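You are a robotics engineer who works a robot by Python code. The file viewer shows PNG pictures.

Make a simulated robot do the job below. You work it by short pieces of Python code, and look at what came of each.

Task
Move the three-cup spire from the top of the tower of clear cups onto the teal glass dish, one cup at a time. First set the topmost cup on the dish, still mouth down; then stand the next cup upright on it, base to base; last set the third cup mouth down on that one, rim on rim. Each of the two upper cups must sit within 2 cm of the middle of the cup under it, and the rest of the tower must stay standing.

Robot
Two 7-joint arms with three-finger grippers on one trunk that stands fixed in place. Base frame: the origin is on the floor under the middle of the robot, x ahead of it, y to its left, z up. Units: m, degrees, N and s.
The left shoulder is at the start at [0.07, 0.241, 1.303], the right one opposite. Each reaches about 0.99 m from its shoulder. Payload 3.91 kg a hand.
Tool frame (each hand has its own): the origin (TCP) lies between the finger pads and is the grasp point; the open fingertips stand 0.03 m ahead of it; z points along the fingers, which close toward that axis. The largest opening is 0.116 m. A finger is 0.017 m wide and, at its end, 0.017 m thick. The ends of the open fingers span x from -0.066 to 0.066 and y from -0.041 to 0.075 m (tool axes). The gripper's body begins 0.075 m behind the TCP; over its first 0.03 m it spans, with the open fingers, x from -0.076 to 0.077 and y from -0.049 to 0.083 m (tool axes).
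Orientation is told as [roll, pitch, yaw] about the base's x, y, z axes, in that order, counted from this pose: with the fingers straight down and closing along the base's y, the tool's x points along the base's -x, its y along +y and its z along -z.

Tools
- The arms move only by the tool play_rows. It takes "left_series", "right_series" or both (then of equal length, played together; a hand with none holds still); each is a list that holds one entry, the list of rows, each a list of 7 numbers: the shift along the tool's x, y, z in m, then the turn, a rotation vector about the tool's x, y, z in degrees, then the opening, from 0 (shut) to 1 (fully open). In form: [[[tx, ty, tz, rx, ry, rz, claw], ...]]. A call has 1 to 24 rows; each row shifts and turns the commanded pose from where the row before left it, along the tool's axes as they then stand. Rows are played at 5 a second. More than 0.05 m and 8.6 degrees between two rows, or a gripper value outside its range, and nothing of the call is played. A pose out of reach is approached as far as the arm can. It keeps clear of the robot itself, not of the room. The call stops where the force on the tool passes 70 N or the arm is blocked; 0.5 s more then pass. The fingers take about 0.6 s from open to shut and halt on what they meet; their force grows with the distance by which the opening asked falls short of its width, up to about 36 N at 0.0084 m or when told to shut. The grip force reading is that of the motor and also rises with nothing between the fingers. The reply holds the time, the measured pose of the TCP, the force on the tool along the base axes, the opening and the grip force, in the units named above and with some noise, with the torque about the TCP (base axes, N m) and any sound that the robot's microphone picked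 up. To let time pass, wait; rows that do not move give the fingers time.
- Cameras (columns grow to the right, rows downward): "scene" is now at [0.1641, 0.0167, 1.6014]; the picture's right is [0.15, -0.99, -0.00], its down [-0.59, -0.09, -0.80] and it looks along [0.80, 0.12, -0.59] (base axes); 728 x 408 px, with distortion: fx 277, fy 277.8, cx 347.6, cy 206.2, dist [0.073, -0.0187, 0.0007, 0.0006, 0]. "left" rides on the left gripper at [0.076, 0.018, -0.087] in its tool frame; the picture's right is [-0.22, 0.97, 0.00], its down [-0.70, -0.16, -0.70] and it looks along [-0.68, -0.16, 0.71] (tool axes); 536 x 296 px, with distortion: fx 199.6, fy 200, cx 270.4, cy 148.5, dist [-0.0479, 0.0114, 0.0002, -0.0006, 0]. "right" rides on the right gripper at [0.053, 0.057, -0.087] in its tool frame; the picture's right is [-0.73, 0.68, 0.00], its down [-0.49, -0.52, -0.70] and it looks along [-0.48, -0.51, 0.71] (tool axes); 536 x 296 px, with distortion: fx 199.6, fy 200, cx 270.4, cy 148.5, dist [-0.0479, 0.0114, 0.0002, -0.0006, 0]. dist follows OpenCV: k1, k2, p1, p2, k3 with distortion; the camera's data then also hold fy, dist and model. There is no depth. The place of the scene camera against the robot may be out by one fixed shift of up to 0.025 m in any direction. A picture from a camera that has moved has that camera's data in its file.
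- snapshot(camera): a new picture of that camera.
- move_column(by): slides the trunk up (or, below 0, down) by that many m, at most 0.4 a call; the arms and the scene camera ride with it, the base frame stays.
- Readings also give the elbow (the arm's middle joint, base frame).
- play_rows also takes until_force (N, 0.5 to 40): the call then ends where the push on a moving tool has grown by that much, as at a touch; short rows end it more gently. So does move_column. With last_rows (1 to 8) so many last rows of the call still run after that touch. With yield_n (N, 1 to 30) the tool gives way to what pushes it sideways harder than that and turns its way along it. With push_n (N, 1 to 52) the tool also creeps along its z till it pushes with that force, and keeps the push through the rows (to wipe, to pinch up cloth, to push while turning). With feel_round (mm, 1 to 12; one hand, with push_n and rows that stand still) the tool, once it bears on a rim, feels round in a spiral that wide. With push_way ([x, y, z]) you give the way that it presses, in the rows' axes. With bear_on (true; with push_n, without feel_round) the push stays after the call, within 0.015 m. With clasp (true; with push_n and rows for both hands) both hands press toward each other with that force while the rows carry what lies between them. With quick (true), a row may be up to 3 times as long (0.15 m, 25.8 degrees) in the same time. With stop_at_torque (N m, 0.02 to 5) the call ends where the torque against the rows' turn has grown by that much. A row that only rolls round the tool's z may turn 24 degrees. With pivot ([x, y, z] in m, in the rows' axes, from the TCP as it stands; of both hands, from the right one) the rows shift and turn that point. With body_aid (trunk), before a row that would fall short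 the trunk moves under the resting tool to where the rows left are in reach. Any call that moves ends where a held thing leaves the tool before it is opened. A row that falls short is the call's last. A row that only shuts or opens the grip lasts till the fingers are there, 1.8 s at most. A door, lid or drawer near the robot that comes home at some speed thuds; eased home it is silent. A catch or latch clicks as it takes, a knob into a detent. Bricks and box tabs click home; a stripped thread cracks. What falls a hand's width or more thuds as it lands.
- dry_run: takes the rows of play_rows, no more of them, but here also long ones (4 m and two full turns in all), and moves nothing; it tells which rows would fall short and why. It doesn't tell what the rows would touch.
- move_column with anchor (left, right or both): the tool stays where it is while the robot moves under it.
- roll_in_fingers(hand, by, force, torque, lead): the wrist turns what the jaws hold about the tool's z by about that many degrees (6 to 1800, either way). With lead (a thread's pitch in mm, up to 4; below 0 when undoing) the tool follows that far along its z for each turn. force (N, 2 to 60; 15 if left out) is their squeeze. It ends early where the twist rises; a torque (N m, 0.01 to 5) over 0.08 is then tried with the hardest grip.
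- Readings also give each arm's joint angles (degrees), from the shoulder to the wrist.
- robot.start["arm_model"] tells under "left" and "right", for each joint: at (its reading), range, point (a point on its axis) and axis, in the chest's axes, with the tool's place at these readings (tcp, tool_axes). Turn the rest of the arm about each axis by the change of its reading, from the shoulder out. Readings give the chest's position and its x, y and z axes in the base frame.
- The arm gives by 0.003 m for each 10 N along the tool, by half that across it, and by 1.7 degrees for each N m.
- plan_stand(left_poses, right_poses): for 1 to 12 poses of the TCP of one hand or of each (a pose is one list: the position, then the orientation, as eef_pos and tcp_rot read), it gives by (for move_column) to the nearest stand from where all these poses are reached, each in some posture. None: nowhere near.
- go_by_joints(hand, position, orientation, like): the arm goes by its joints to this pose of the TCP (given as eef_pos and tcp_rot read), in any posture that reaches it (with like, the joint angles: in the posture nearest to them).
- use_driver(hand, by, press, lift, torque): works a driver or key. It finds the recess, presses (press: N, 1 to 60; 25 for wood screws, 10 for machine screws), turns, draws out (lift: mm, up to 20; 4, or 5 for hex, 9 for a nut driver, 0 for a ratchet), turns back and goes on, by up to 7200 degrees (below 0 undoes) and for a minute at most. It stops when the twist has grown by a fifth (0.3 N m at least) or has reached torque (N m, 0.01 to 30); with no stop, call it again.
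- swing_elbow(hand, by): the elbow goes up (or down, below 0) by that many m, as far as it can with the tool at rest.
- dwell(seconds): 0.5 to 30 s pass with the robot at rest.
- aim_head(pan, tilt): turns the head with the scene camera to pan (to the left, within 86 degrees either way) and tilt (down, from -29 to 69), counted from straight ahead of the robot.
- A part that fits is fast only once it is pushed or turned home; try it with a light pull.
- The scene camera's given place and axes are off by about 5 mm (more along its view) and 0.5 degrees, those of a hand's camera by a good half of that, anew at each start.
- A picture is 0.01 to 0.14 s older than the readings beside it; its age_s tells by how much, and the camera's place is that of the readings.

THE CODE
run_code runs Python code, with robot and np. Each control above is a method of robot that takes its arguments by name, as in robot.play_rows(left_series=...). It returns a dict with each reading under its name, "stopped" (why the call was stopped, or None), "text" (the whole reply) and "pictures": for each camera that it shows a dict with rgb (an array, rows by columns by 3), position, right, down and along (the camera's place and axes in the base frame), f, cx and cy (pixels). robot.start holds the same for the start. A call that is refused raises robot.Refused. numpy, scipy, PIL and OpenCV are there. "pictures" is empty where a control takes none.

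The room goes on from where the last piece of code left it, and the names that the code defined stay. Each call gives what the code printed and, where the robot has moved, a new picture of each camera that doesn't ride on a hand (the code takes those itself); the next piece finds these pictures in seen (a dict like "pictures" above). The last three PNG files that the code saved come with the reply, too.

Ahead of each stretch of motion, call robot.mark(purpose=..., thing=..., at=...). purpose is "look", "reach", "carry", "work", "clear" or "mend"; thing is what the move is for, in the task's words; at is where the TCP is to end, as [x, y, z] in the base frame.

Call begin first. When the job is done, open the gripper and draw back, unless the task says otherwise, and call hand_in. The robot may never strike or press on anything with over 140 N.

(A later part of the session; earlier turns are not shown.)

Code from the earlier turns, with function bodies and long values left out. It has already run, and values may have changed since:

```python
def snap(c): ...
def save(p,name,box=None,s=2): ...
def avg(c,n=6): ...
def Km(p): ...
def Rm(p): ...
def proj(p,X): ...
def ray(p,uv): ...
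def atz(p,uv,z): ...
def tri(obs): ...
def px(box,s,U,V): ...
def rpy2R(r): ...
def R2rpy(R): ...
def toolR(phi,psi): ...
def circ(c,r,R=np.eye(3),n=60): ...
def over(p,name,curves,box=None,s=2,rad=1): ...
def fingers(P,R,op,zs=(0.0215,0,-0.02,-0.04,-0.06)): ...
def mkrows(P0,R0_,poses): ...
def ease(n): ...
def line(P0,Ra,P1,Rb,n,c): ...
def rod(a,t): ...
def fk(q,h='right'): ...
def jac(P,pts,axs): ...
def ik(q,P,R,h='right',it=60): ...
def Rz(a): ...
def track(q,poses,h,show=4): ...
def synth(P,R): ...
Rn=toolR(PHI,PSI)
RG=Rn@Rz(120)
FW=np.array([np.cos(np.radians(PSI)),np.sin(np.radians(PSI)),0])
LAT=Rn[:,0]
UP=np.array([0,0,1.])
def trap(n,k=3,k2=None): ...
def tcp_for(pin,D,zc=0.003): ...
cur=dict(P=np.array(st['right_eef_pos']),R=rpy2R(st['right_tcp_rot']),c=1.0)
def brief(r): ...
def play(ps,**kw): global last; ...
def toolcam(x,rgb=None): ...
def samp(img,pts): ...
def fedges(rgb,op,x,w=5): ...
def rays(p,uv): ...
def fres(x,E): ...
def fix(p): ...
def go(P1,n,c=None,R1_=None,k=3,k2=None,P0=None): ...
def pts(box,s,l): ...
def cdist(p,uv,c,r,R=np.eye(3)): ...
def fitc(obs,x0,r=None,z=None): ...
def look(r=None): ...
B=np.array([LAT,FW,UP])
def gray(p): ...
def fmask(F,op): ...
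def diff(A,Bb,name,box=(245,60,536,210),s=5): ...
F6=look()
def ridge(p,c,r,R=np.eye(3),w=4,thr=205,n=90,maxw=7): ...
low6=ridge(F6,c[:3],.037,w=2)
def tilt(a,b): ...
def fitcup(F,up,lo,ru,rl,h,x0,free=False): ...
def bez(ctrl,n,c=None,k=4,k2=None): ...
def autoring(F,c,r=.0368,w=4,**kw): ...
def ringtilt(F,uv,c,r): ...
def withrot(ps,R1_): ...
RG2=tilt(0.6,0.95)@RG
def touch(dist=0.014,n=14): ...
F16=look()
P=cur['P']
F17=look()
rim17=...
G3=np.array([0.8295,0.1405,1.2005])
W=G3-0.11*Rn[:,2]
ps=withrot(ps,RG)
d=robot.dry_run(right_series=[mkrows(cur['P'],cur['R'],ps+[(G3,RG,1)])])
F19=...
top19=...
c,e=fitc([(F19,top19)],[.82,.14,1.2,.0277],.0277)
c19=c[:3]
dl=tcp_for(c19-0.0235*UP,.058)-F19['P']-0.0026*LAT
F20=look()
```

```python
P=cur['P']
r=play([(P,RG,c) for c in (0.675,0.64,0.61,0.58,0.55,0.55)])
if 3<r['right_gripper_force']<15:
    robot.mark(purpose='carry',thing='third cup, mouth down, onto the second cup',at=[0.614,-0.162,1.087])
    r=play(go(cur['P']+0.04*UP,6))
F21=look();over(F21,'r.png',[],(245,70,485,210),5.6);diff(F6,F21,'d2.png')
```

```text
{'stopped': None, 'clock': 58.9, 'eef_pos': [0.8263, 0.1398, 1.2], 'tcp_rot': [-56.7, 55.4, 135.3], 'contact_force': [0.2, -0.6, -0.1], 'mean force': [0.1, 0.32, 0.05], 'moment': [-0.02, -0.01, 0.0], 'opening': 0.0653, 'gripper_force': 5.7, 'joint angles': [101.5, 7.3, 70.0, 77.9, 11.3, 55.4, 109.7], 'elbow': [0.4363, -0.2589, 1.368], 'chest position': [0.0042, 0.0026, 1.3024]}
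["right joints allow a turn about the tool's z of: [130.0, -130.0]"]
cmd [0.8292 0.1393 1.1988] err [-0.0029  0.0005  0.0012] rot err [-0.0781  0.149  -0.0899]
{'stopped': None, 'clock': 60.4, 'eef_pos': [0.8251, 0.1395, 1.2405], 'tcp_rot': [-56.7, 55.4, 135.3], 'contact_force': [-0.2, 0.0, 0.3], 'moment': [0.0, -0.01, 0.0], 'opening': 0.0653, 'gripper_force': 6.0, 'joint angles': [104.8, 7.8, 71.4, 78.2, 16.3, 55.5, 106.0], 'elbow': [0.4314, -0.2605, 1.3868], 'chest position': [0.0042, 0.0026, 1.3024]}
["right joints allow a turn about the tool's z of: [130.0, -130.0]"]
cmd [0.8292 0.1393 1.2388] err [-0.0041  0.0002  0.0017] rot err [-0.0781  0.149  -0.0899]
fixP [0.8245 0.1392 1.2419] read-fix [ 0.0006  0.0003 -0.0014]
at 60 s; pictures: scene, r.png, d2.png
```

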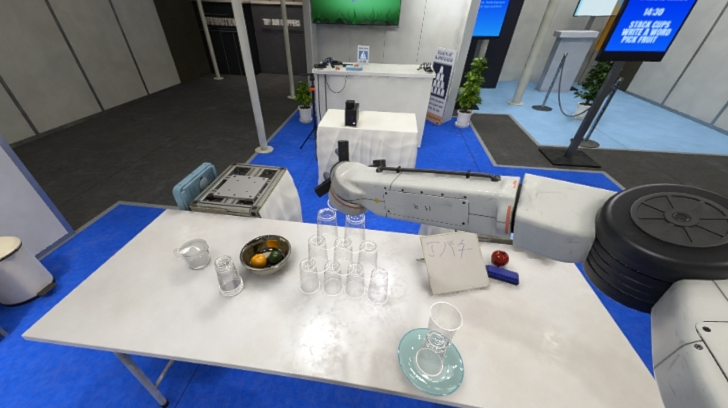

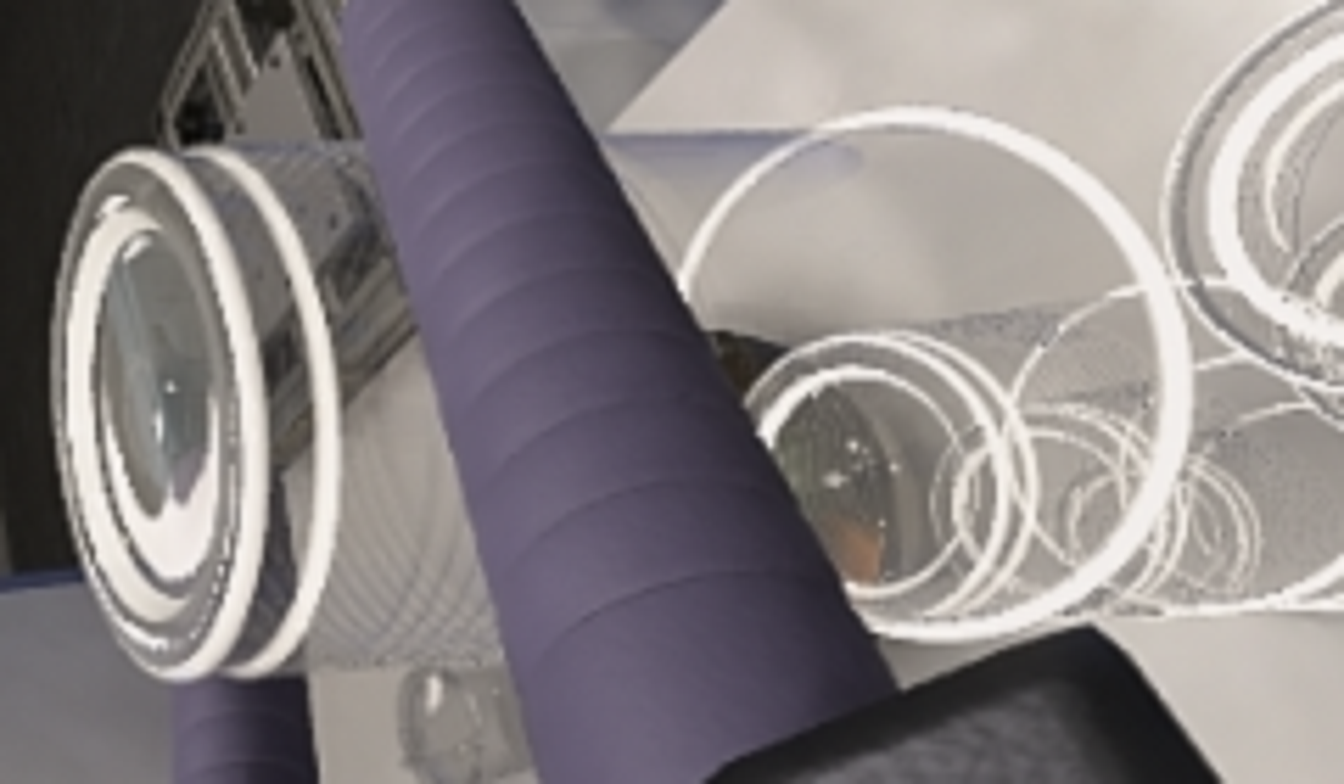

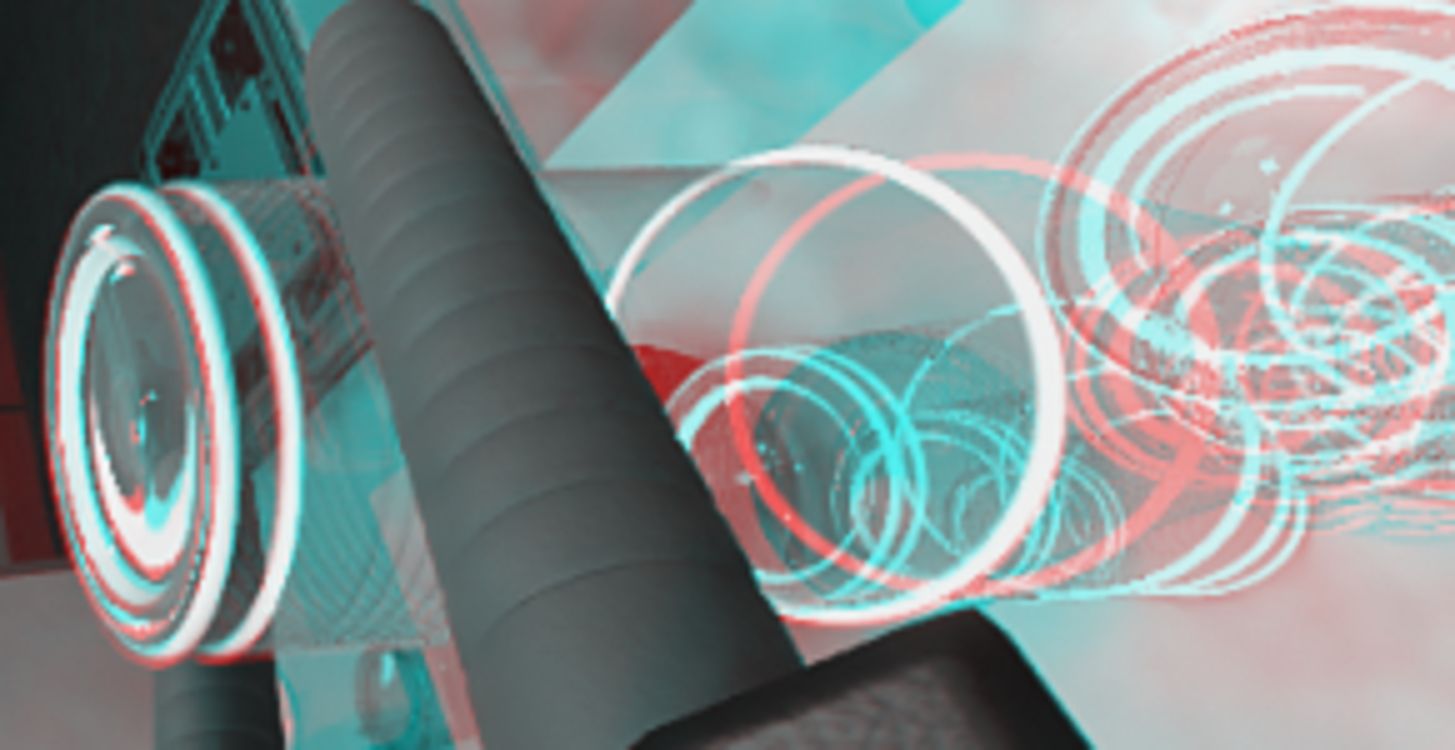

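```python
A=np.array([0.6165,-0.1614,1.116])
ps=bez([cur['P']+[-0.12,-0.14,0.015],[A[0],A[1],1.26],A],18,k=4,k2=6)
d=robot.dry_run(right_series=[mkrows(cur['P'],cur['R'],ps+[(A-0.04*UP,RG,.55)])]);print(d['text'])
if 'every row' in d['text']:
    r=play(ps);F22=look();diff(F21,F22,'d2.png');over(F22,'r2.png',[circ([.6088,-.162,.9737],.0368)],(355,80,536,195),8,1.5)
```

```text
len 0.438 max step 0.0337
every row is in reach
{'stopped': None, 'clock': 65.0, 'eef_pos': [0.6134, -0.1588, 1.1164], 'tcp_rot': [-56.7, 55.3, 135.2], 'contact_force': [-0.1, -0.2, -0.5], 'moment': [-0.04, 0.04, 0.01], 'opening': 0.0653, 'gripper_force': 6.4, 'joint angles': [102.9, 62.8, 56.0, 134.5, -20.8, 60.9, 115.4], 'elbow': [0.2634, -0.5587, 1.329], 'chest position': [0.0043, -0.0011, 1.3025]}
["right joints allow a turn about the tool's z of: [110.0, -250.0]"]
cmd [ 0.6165 -0.1614  1.116 ] err [-0.0031  0.0026  0.0004] rot err [-0.0076  0.2201 -0.1897]
fixP [ 0.6134 -0.1595  1.1176] read-fix [ 0.      0.0007 -0.0012]
at 65 s; pictures: scene, d2.png, r2.png
```

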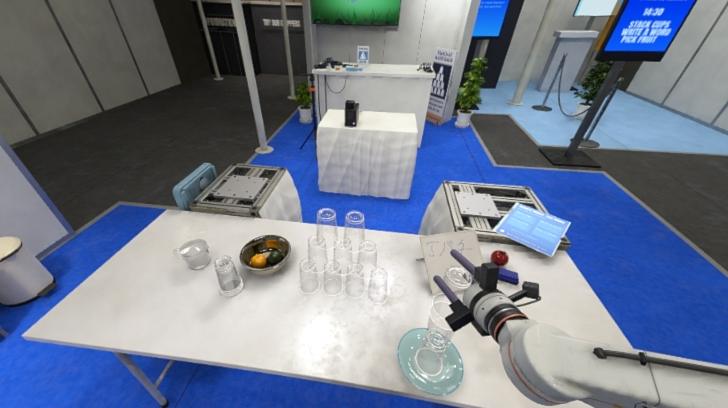

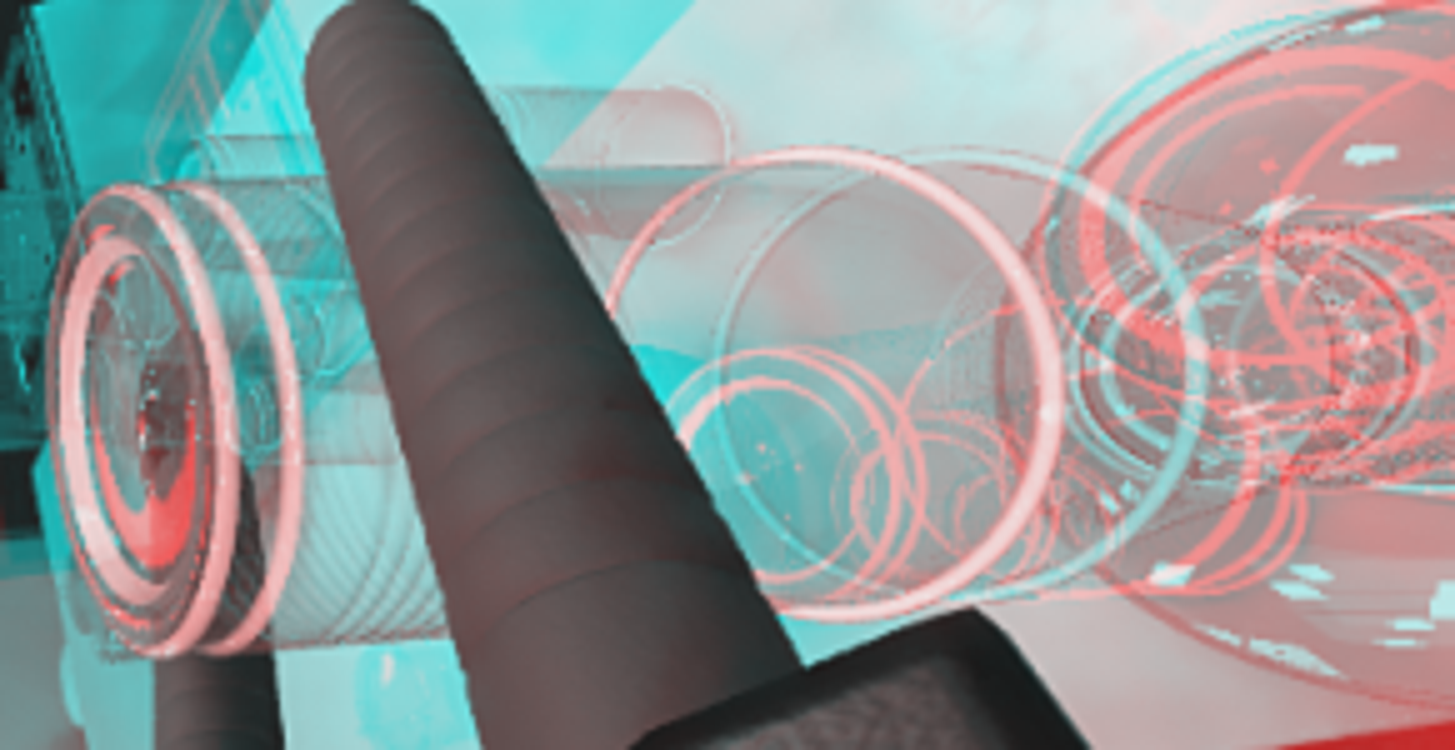

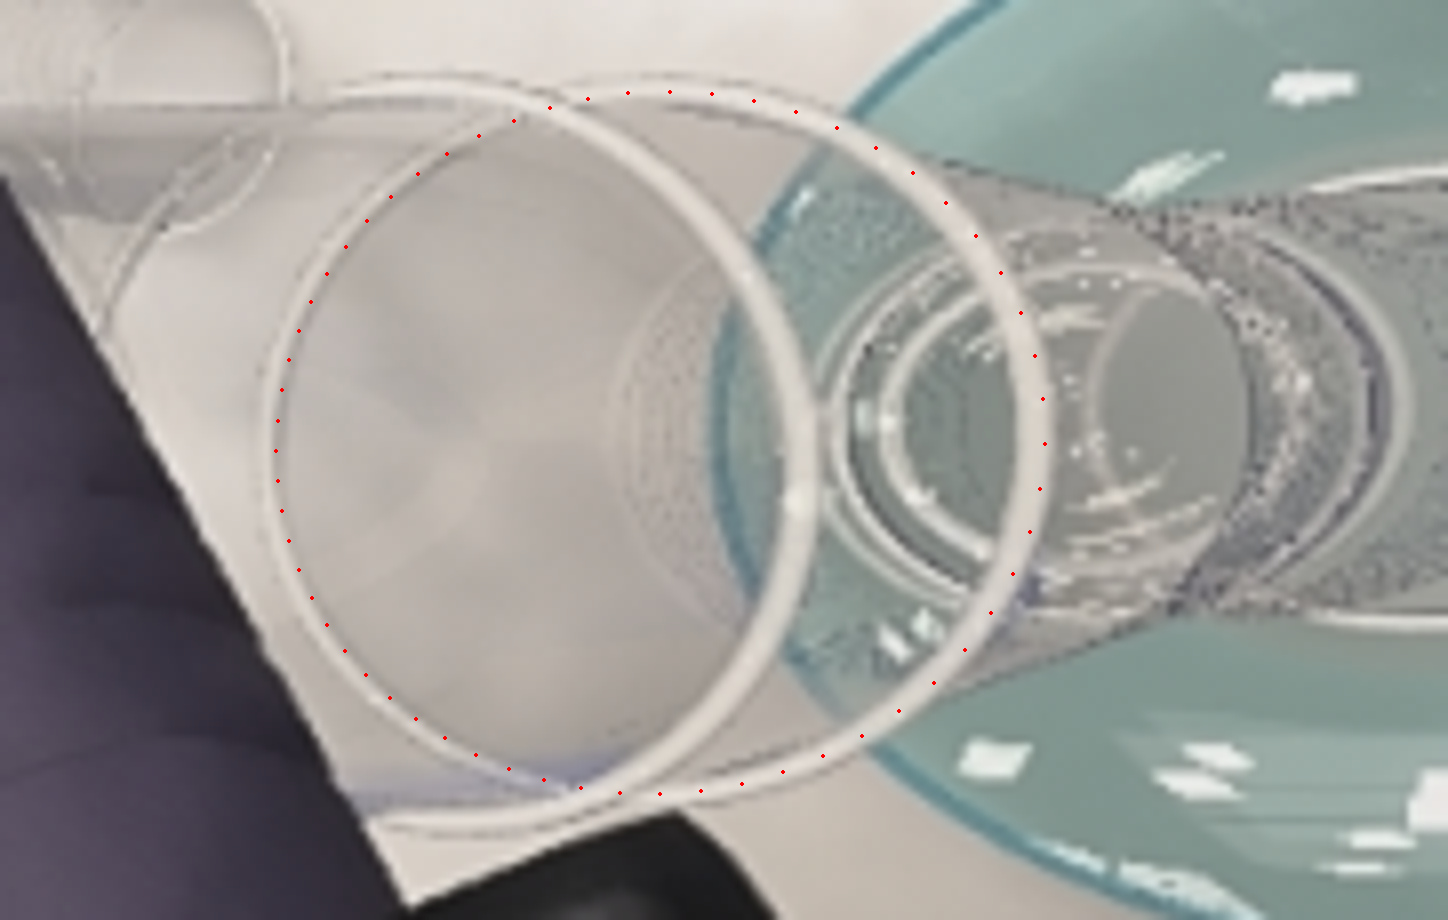

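```python
b9=(355,80)
low22=pts(b9,8,[(270,450),(290,330),(355,215),(465,130),(660,88),(780,107),(890,162),(985,262),(1036,420),(1015,560),(940,675),(830,757),(700,796),(520,778),(400,712),(305,595)])
up22=pts(b9,8,[(118,315),(165,230),(240,150),(430,88),(540,106),(650,172),(745,280),(800,430),(785,570),(720,695),(640,770),(540,812),(430,823)])
ch,uh,e=autoring(F21,F21['P']+B.T@[.0012,-.003,-.111],w=2);print('held (bright picture)',B@(ch-F21['P']),e)
cl,e=fitc([(F22,low22)],[.609,-.162,.974,.0368],.0368);cu,e2=fitc([(F22,up22)],[.609,-.162,1.005,.0368],.0368)
print(cl,e,cu,e2,B@(cu[:3]-F22['P']),'offset',cl[:3]-cu[:3],B@(cl[:3]-cu[:3]))
```

```text
held (bright picture) [ 0.0012 -0.0037 -0.1101] 0.78
[ 0.6086 -0.1624  0.976   0.0368] 0.38 [ 0.6106 -0.1574  1.0019  0.0368] 0.59 [ 0.0029 -0.0021 -0.1157] offset [-0.002  -0.005  -0.0259] [-0.0042 -0.0034 -0.0259]
at 65 s; pictures: none, as the robot has not moved
```

```python
cl,e=fitc([(F22,low22)],[.609,-.162,.974,.0368],z=.974);cu,e2=fitc([(F22,up22)],[.609,-.162,1.005,.0368],z=F22['P'][2]-.1108)
cu2,e3=fitc([(F22,uh)],[.609,-.162,1.005,.0368],z=F22['P'][2]-.1108)
print(cl,e,cu,e2,cu2,e3,'offset',cl[:3]-cu[:3],cl[:3]-cu2[:3])
print(ringtilt(F22,low22,cl[:3],.0368));print(ringtilt(F22,up22,cu[:3],.0368));print(ringtilt(F22,uh,cu[:3],.0368));print(ringtilt(F6,low6,[.82,.141,1.317],.0368))
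over(F22,'r2.png',[circ(cl[:3],cl[3]),circ(cu[:3],cu[3])],(355,80,536,195),8,1.5)
```

```text
[ 0.6091 -0.1614  0.974   0.0372] 0.38 [ 0.6091 -0.1604  1.0068  0.0357] 0.59 [ 0.6095 -0.1588  1.0068  0.0369] 0.76 offset [ 0.     -0.001  -0.0328] [-0.0004 -0.0025 -0.0328]
(array([ 0.6082, -0.163 ,  0.9775, -0.1949, -2.2788]), np.float64(0.11), array([-0.0018, -0.006 , -0.1401]))
(array([ 0.6105, -0.1579,  1.0018, -0.7625, -4.5563]), np.float64(0.26), array([ 0.0024, -0.0023, -0.1158]))
(array([ 0.6101, -0.1587,  1.0046, -2.9274, -3.9893]), np.float64(0.29), array([ 0.0018, -0.0029, -0.113 ]))
(array([ 0.8204,  0.1416,  1.3173, -0.0418, -0.2229]), np.float64(0.3), array([-0.0005, -0.0044, -0.1489]))
at 65 s; pictures: r2.png
```

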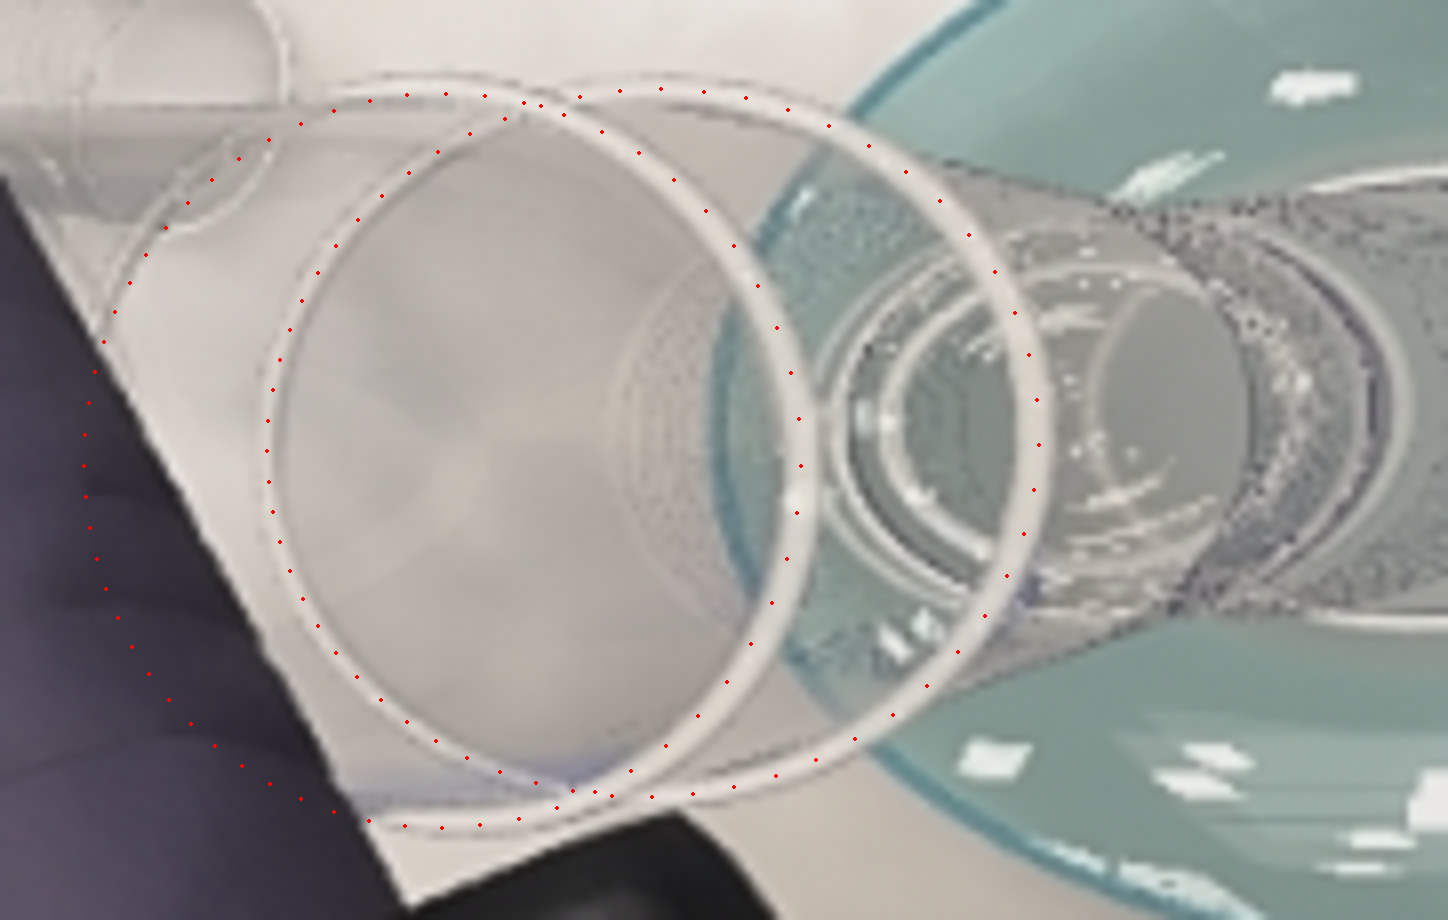

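```python
r=play(go(cur['P']+[-0.0003,-0.0013,-0.0235],6,k=2));F23=look()
over(F23,'r2.png',[],(355,80,536,195),8,1.5)
```

```text
{'stopped': None, 'clock': 66.5, 'eef_pos': [0.6135, -0.1619, 1.0934], 'tcp_rot': [-56.9, 55.4, 135.2], 'contact_force': [-0.3, 0.7, -1.3], 'moment': [0.04, 0.02, 0.0], 'opening': 0.0653, 'gripper_force': 6.0, 'joint angles': [99.8, 62.1, 55.4, 133.0, -25.3, 61.0, 117.7], 'elbow': [0.2663, -0.5571, 1.3181], 'chest position': [0.0043, -0.0012, 1.3025]}
["right joints allow a turn about the tool's z of: [100.0, -250.0]"]
cmd [ 0.6162 -0.1627  1.0925] err [-0.0027  0.0008  0.0009] rot err [ 0.0025  0.069  -0.0252]
fixP [ 0.6118 -0.1624  1.0947] read-fix [ 0.0017  0.0005 -0.0013]
at 67 s; pictures: scene, r2.png
```

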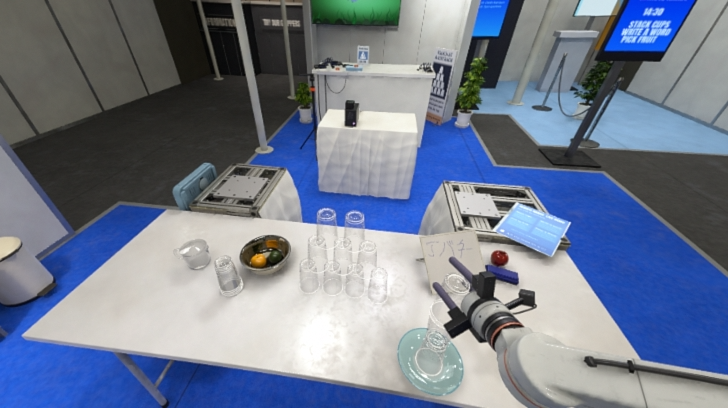

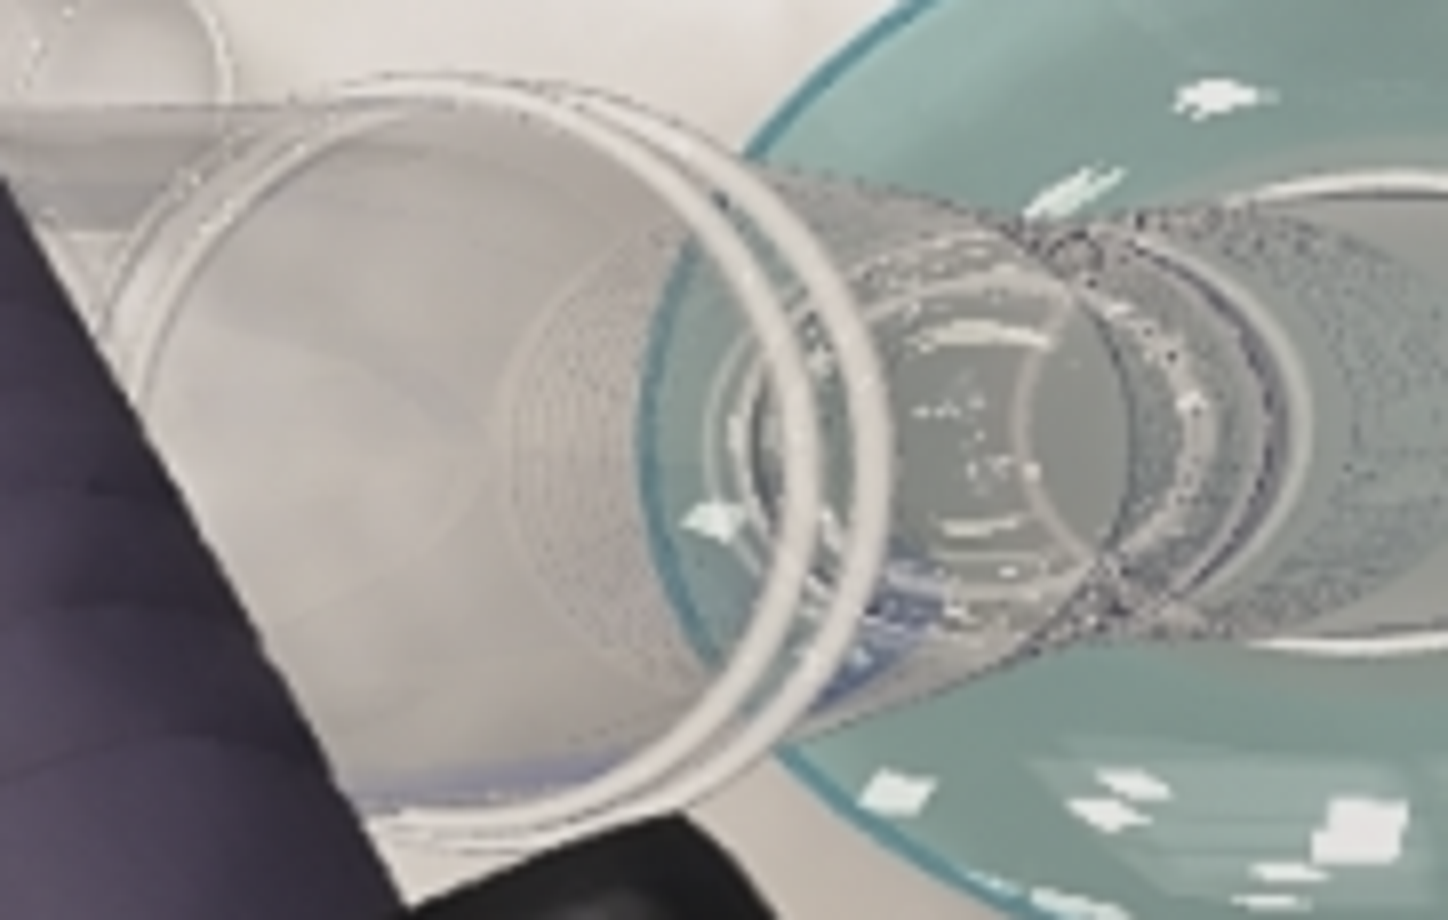

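```python
low23=pts(b9,8,[(140,375),(170,290),(235,200),(330,128),(590,102),(700,155),(790,240),(850,345),(874,460),(855,590),(795,698),(705,780),(600,826),(470,842)])
zu=F23['P'][2]-.1108
cu,e2=fitc([(F23,up22)],[.609,-.162,1.005,.0368],z=zu);print(cu,e2)
for gap in (.008,.0095,.011):
    cl,e=fitc([(F23,low23)],[.609,-.162,.974,.0368],z=zu-gap);print(cl,e,cl[:3]-cu[:3],B@(cl[:3]-cu[:3]))
print(fitc([(F23,uh)],[.609,-.162,1.005,.0368],z=zu))
over(F23,'r2.png',[circ([*cu[:2],zu],cu[3]),circ([*cu[:2],zu-.0095],cu[3])],(355,80,536,195),8,1.5)
S23=avg('scene');save(S23,'s.png',(400,265,490,385),8)
```

```text
[ 0.6075 -0.1633  0.9839  0.0357] 0.6
[ 0.6066 -0.1627  0.9759  0.0371] 0.37 [-0.0009  0.0006 -0.008 ] [ 0.0009 -0.0007 -0.008 ]
[ 0.607  -0.1618  0.9744  0.0374] 0.37 [-0.0005  0.0015 -0.0095] [ 0.0016 -0.     -0.0095]
[ 0.6074 -0.1609  0.9729  0.0378] 0.37 [-0.0001  0.0024 -0.011 ] [ 0.0023  0.0006 -0.011 ]
(array([ 0.6079, -0.1618,  0.9839,  0.0369]), 0.76)
at 67 s; pictures: r2.png, s.png
```

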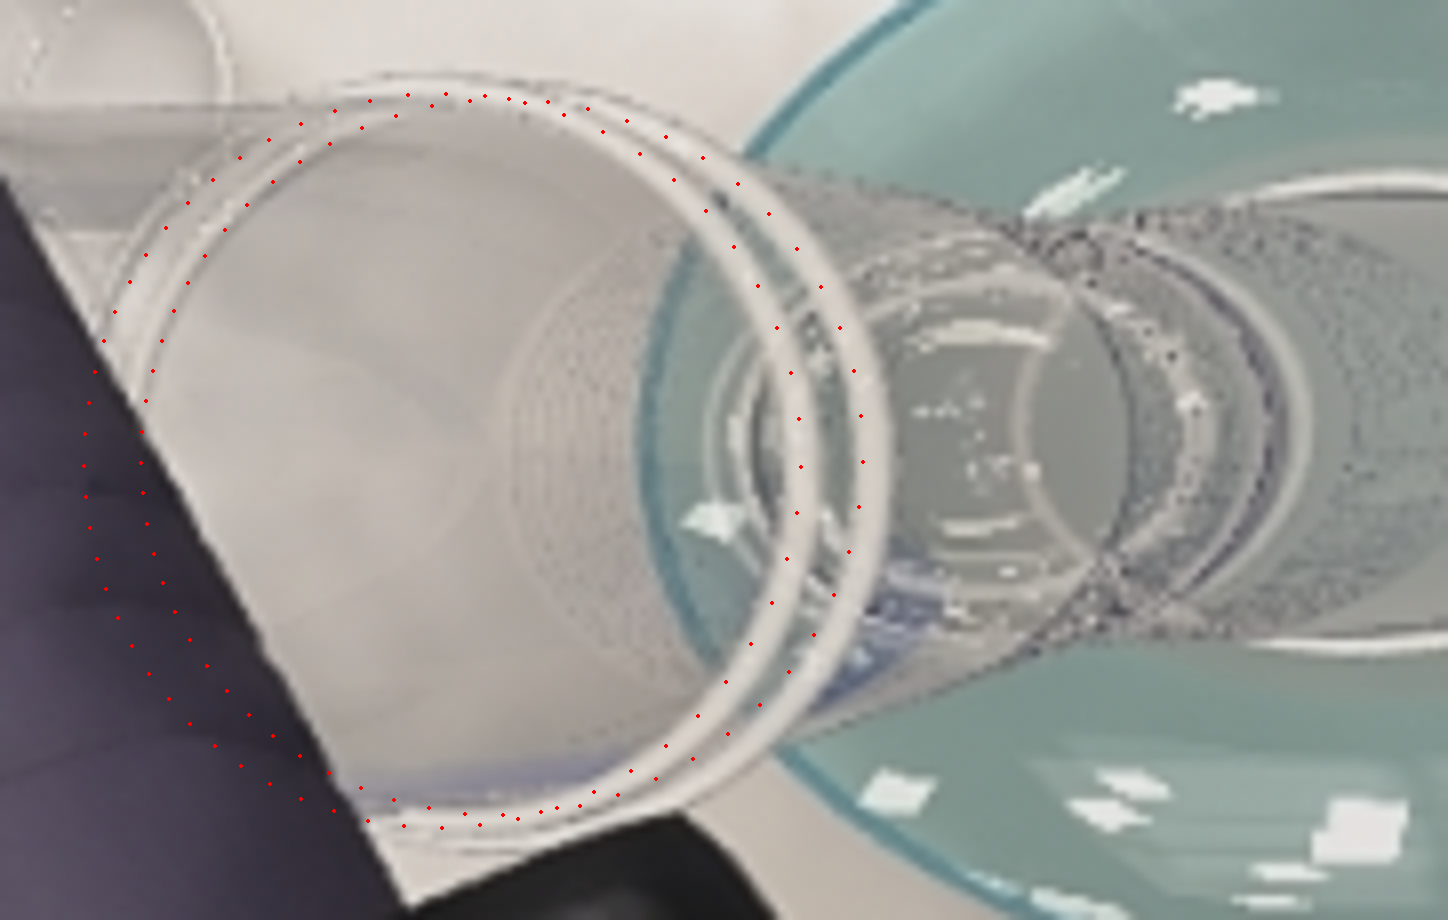

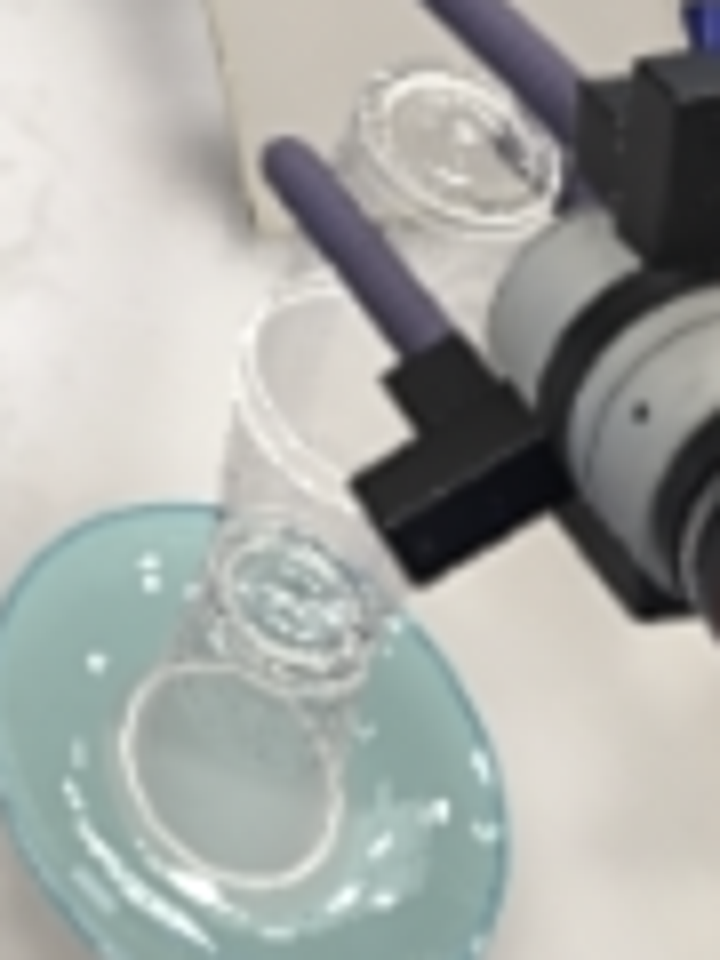

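```python
P0=cur['P'].copy()
ps=[(P0+np.array([-0.0005,0.0008,0])*min(1,(i+1)/3)-0.0009*(i+1)*UP,RG,0.55) for i in range(14)]
r=play(ps,until_force=1.5);F24=look()
over(F24,'r2.png',[],(355,80,536,195),8,1.5);diff(F23,F24,'d2.png')
S24=avg('scene');save(S24,'s.png',(400,265,490,385),8)
```

```text
{'stopped': "stopped in row 9 (right hand): the force on the tool changed by as much as was asked; the commanded pose now lies on the row's line, as far along as the tool got", 'clock': 68.8, 'eef_pos': [0.6121, -0.1609, 1.0871], 'tcp_rot': [-56.9, 55.4, 135.2], 'contact_force': [0.2, -0.6, -0.2], 'moment': [-0.02, -0.02, 0.0], 'opening': 0.0653, 'gripper_force': 5.3, 'joint angles': [98.9, 61.9, 55.2, 132.9, -26.5, 61.4, 118.1], 'elbow': [0.2687, -0.5545, 1.3155], 'chest position': [0.0042, -0.0012, 1.3025]}
["right joints allow a turn about the tool's z of: [100.0, -250.0]", "stopped in row 9 (right hand): the force on the tool changed by as much as was asked; the commanded pose now lies on the row's line, as far along as the tool got"]
cmd [ 0.6157 -0.1619  1.0799] err [-0.0036  0.001   0.0072] rot err [ 0.0025  0.069  -0.0252]
fixP [ 0.6118 -0.1615  1.0874] read-fix [ 0.0003  0.0006 -0.0003]
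at 69 s; pictures: scene, r2.png, d2.png, s.png
```

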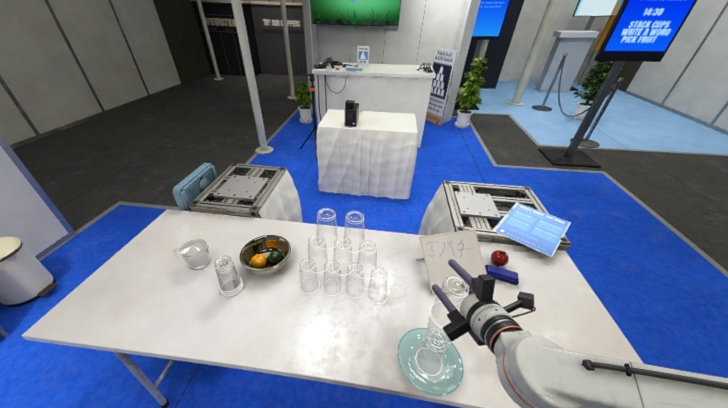

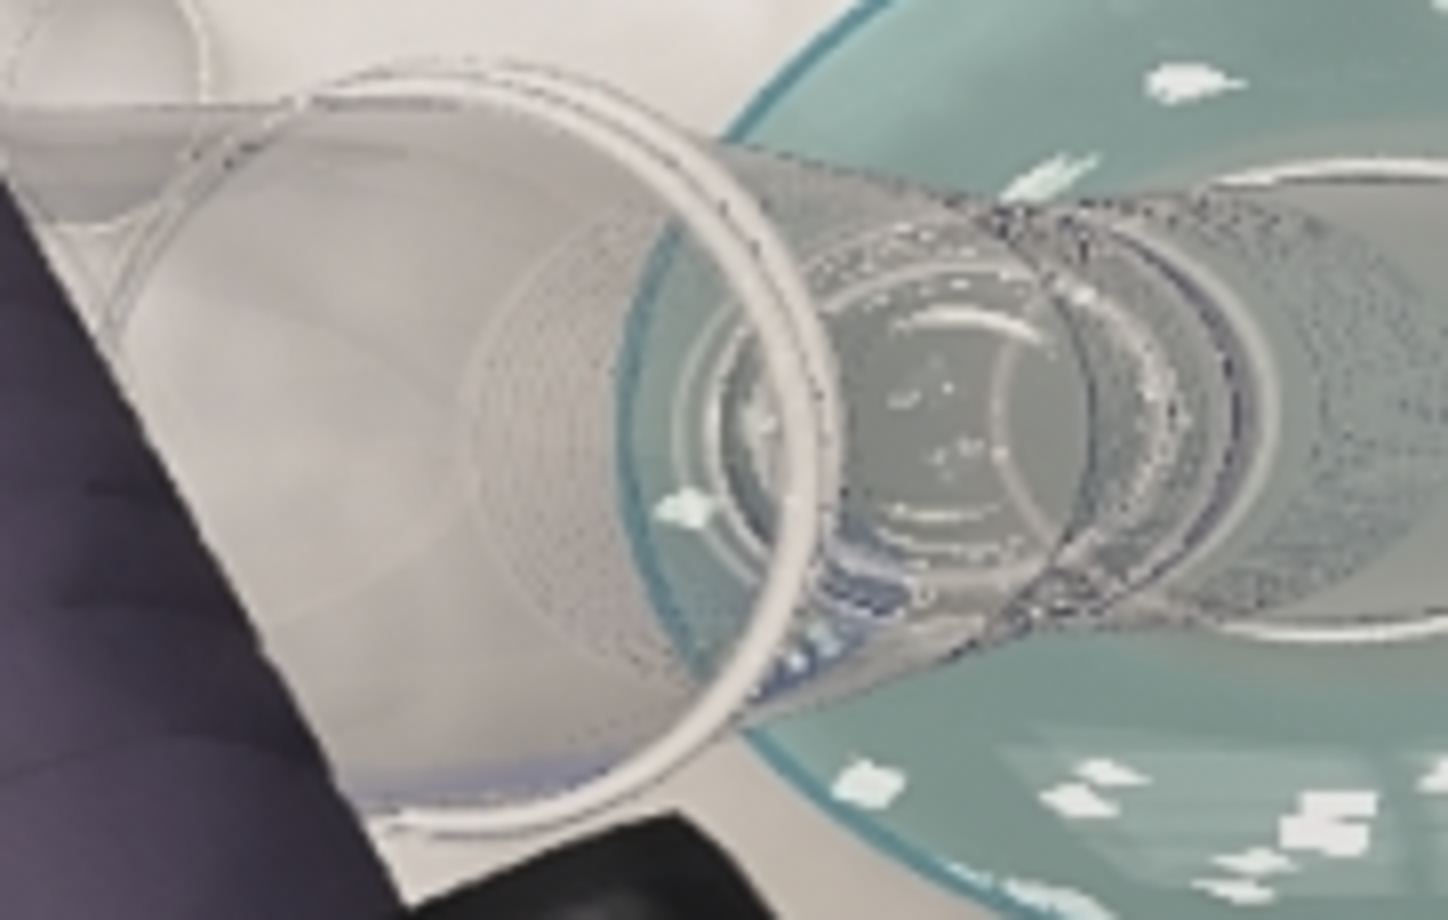

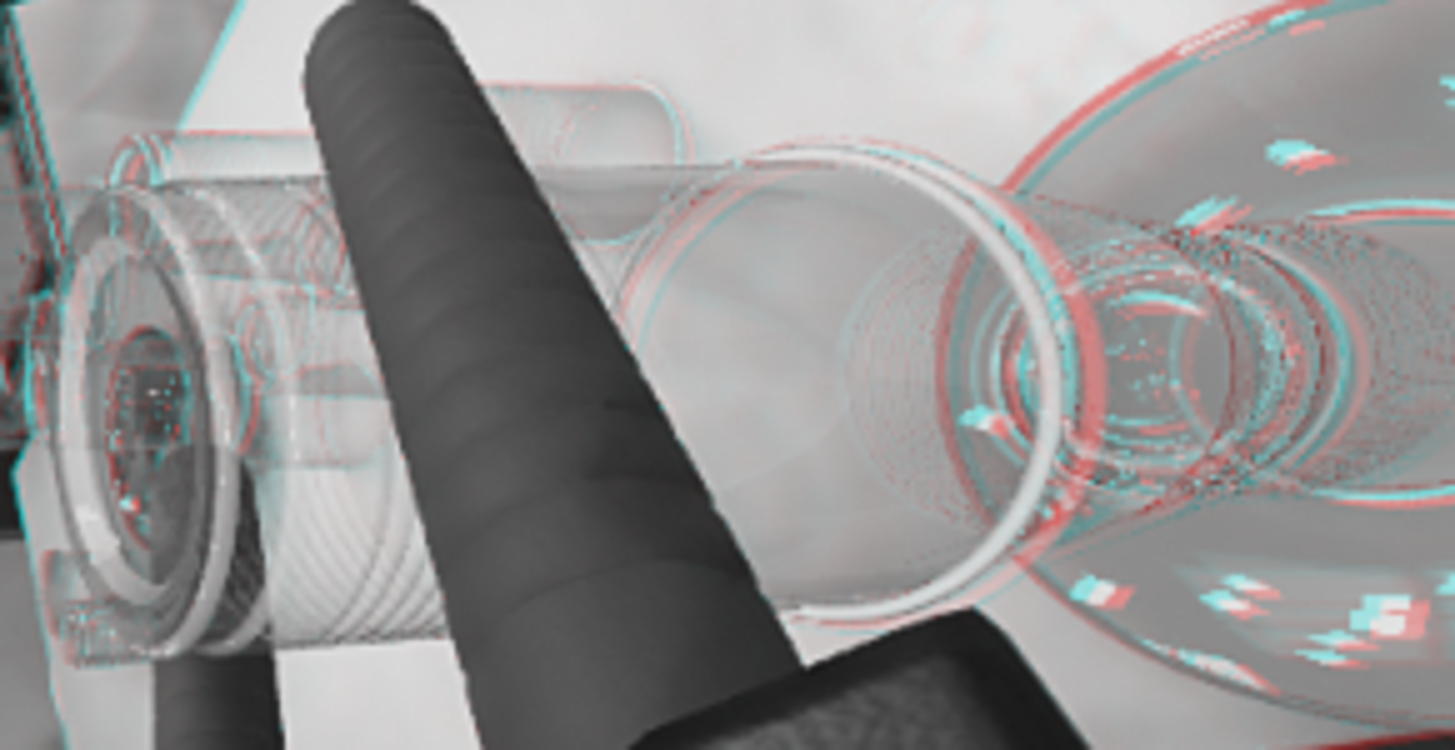

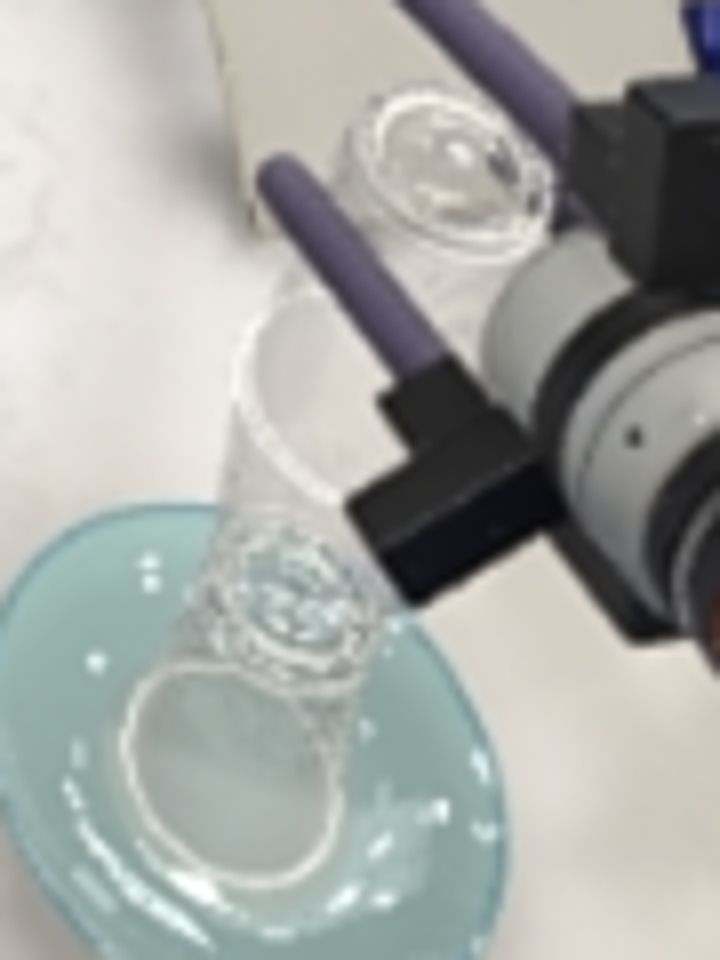

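```python
cur['P']=np.array([0.6157,-0.1619,1.086]);P=cur['P']
END=P-0.09*FW+0.13*UP-0.07*LAT
robot.mark(purpose='clear',thing='finished three-cup spire on the dish',at=END.tolist())
r=play([(P,RG,c) for c in (0.58,0.61,0.66,0.8,1.0)])
F25=look();diff(F24,F25,'d2.png');over(F25,'r.png',[],(245,70,485,210),5.6)
S25=avg('scene');save(S25,'s.png',(400,265,490,385),8)
```

```text
{'stopped': None, 'clock': 70.5, 'eef_pos': [0.6117, -0.1619, 1.0882], 'tcp_rot': [-56.6, 55.1, 135.4], 'contact_force': [-0.5, -0.6, -0.4], 'mean force': [0.25, 0.09, 0.22], 'moment': [0.04, 0.01, 0.0], 'opening': 0.116, 'gripper_force': 0.1, 'joint angles': [99.1, 62.0, 55.2, 132.9, -25.9, 61.0, 118.1], 'elbow': [0.2687, -0.5545, 1.3155], 'chest position': [0.0042, -0.0012, 1.3025]}
["right joints allow a turn about the tool's z of: [100.0, -250.0]"]
cmd [ 0.6157 -0.1619  1.086 ] err [-0.004   0.      0.0022] rot err [ 0.092   0.4026 -0.0716]
fixP [ 0.6125 -0.1618  1.088 ] read-fix [-0.0008 -0.0001  0.0002]
at 70 s; pictures: scene, d2.png, r.png, s.png
```

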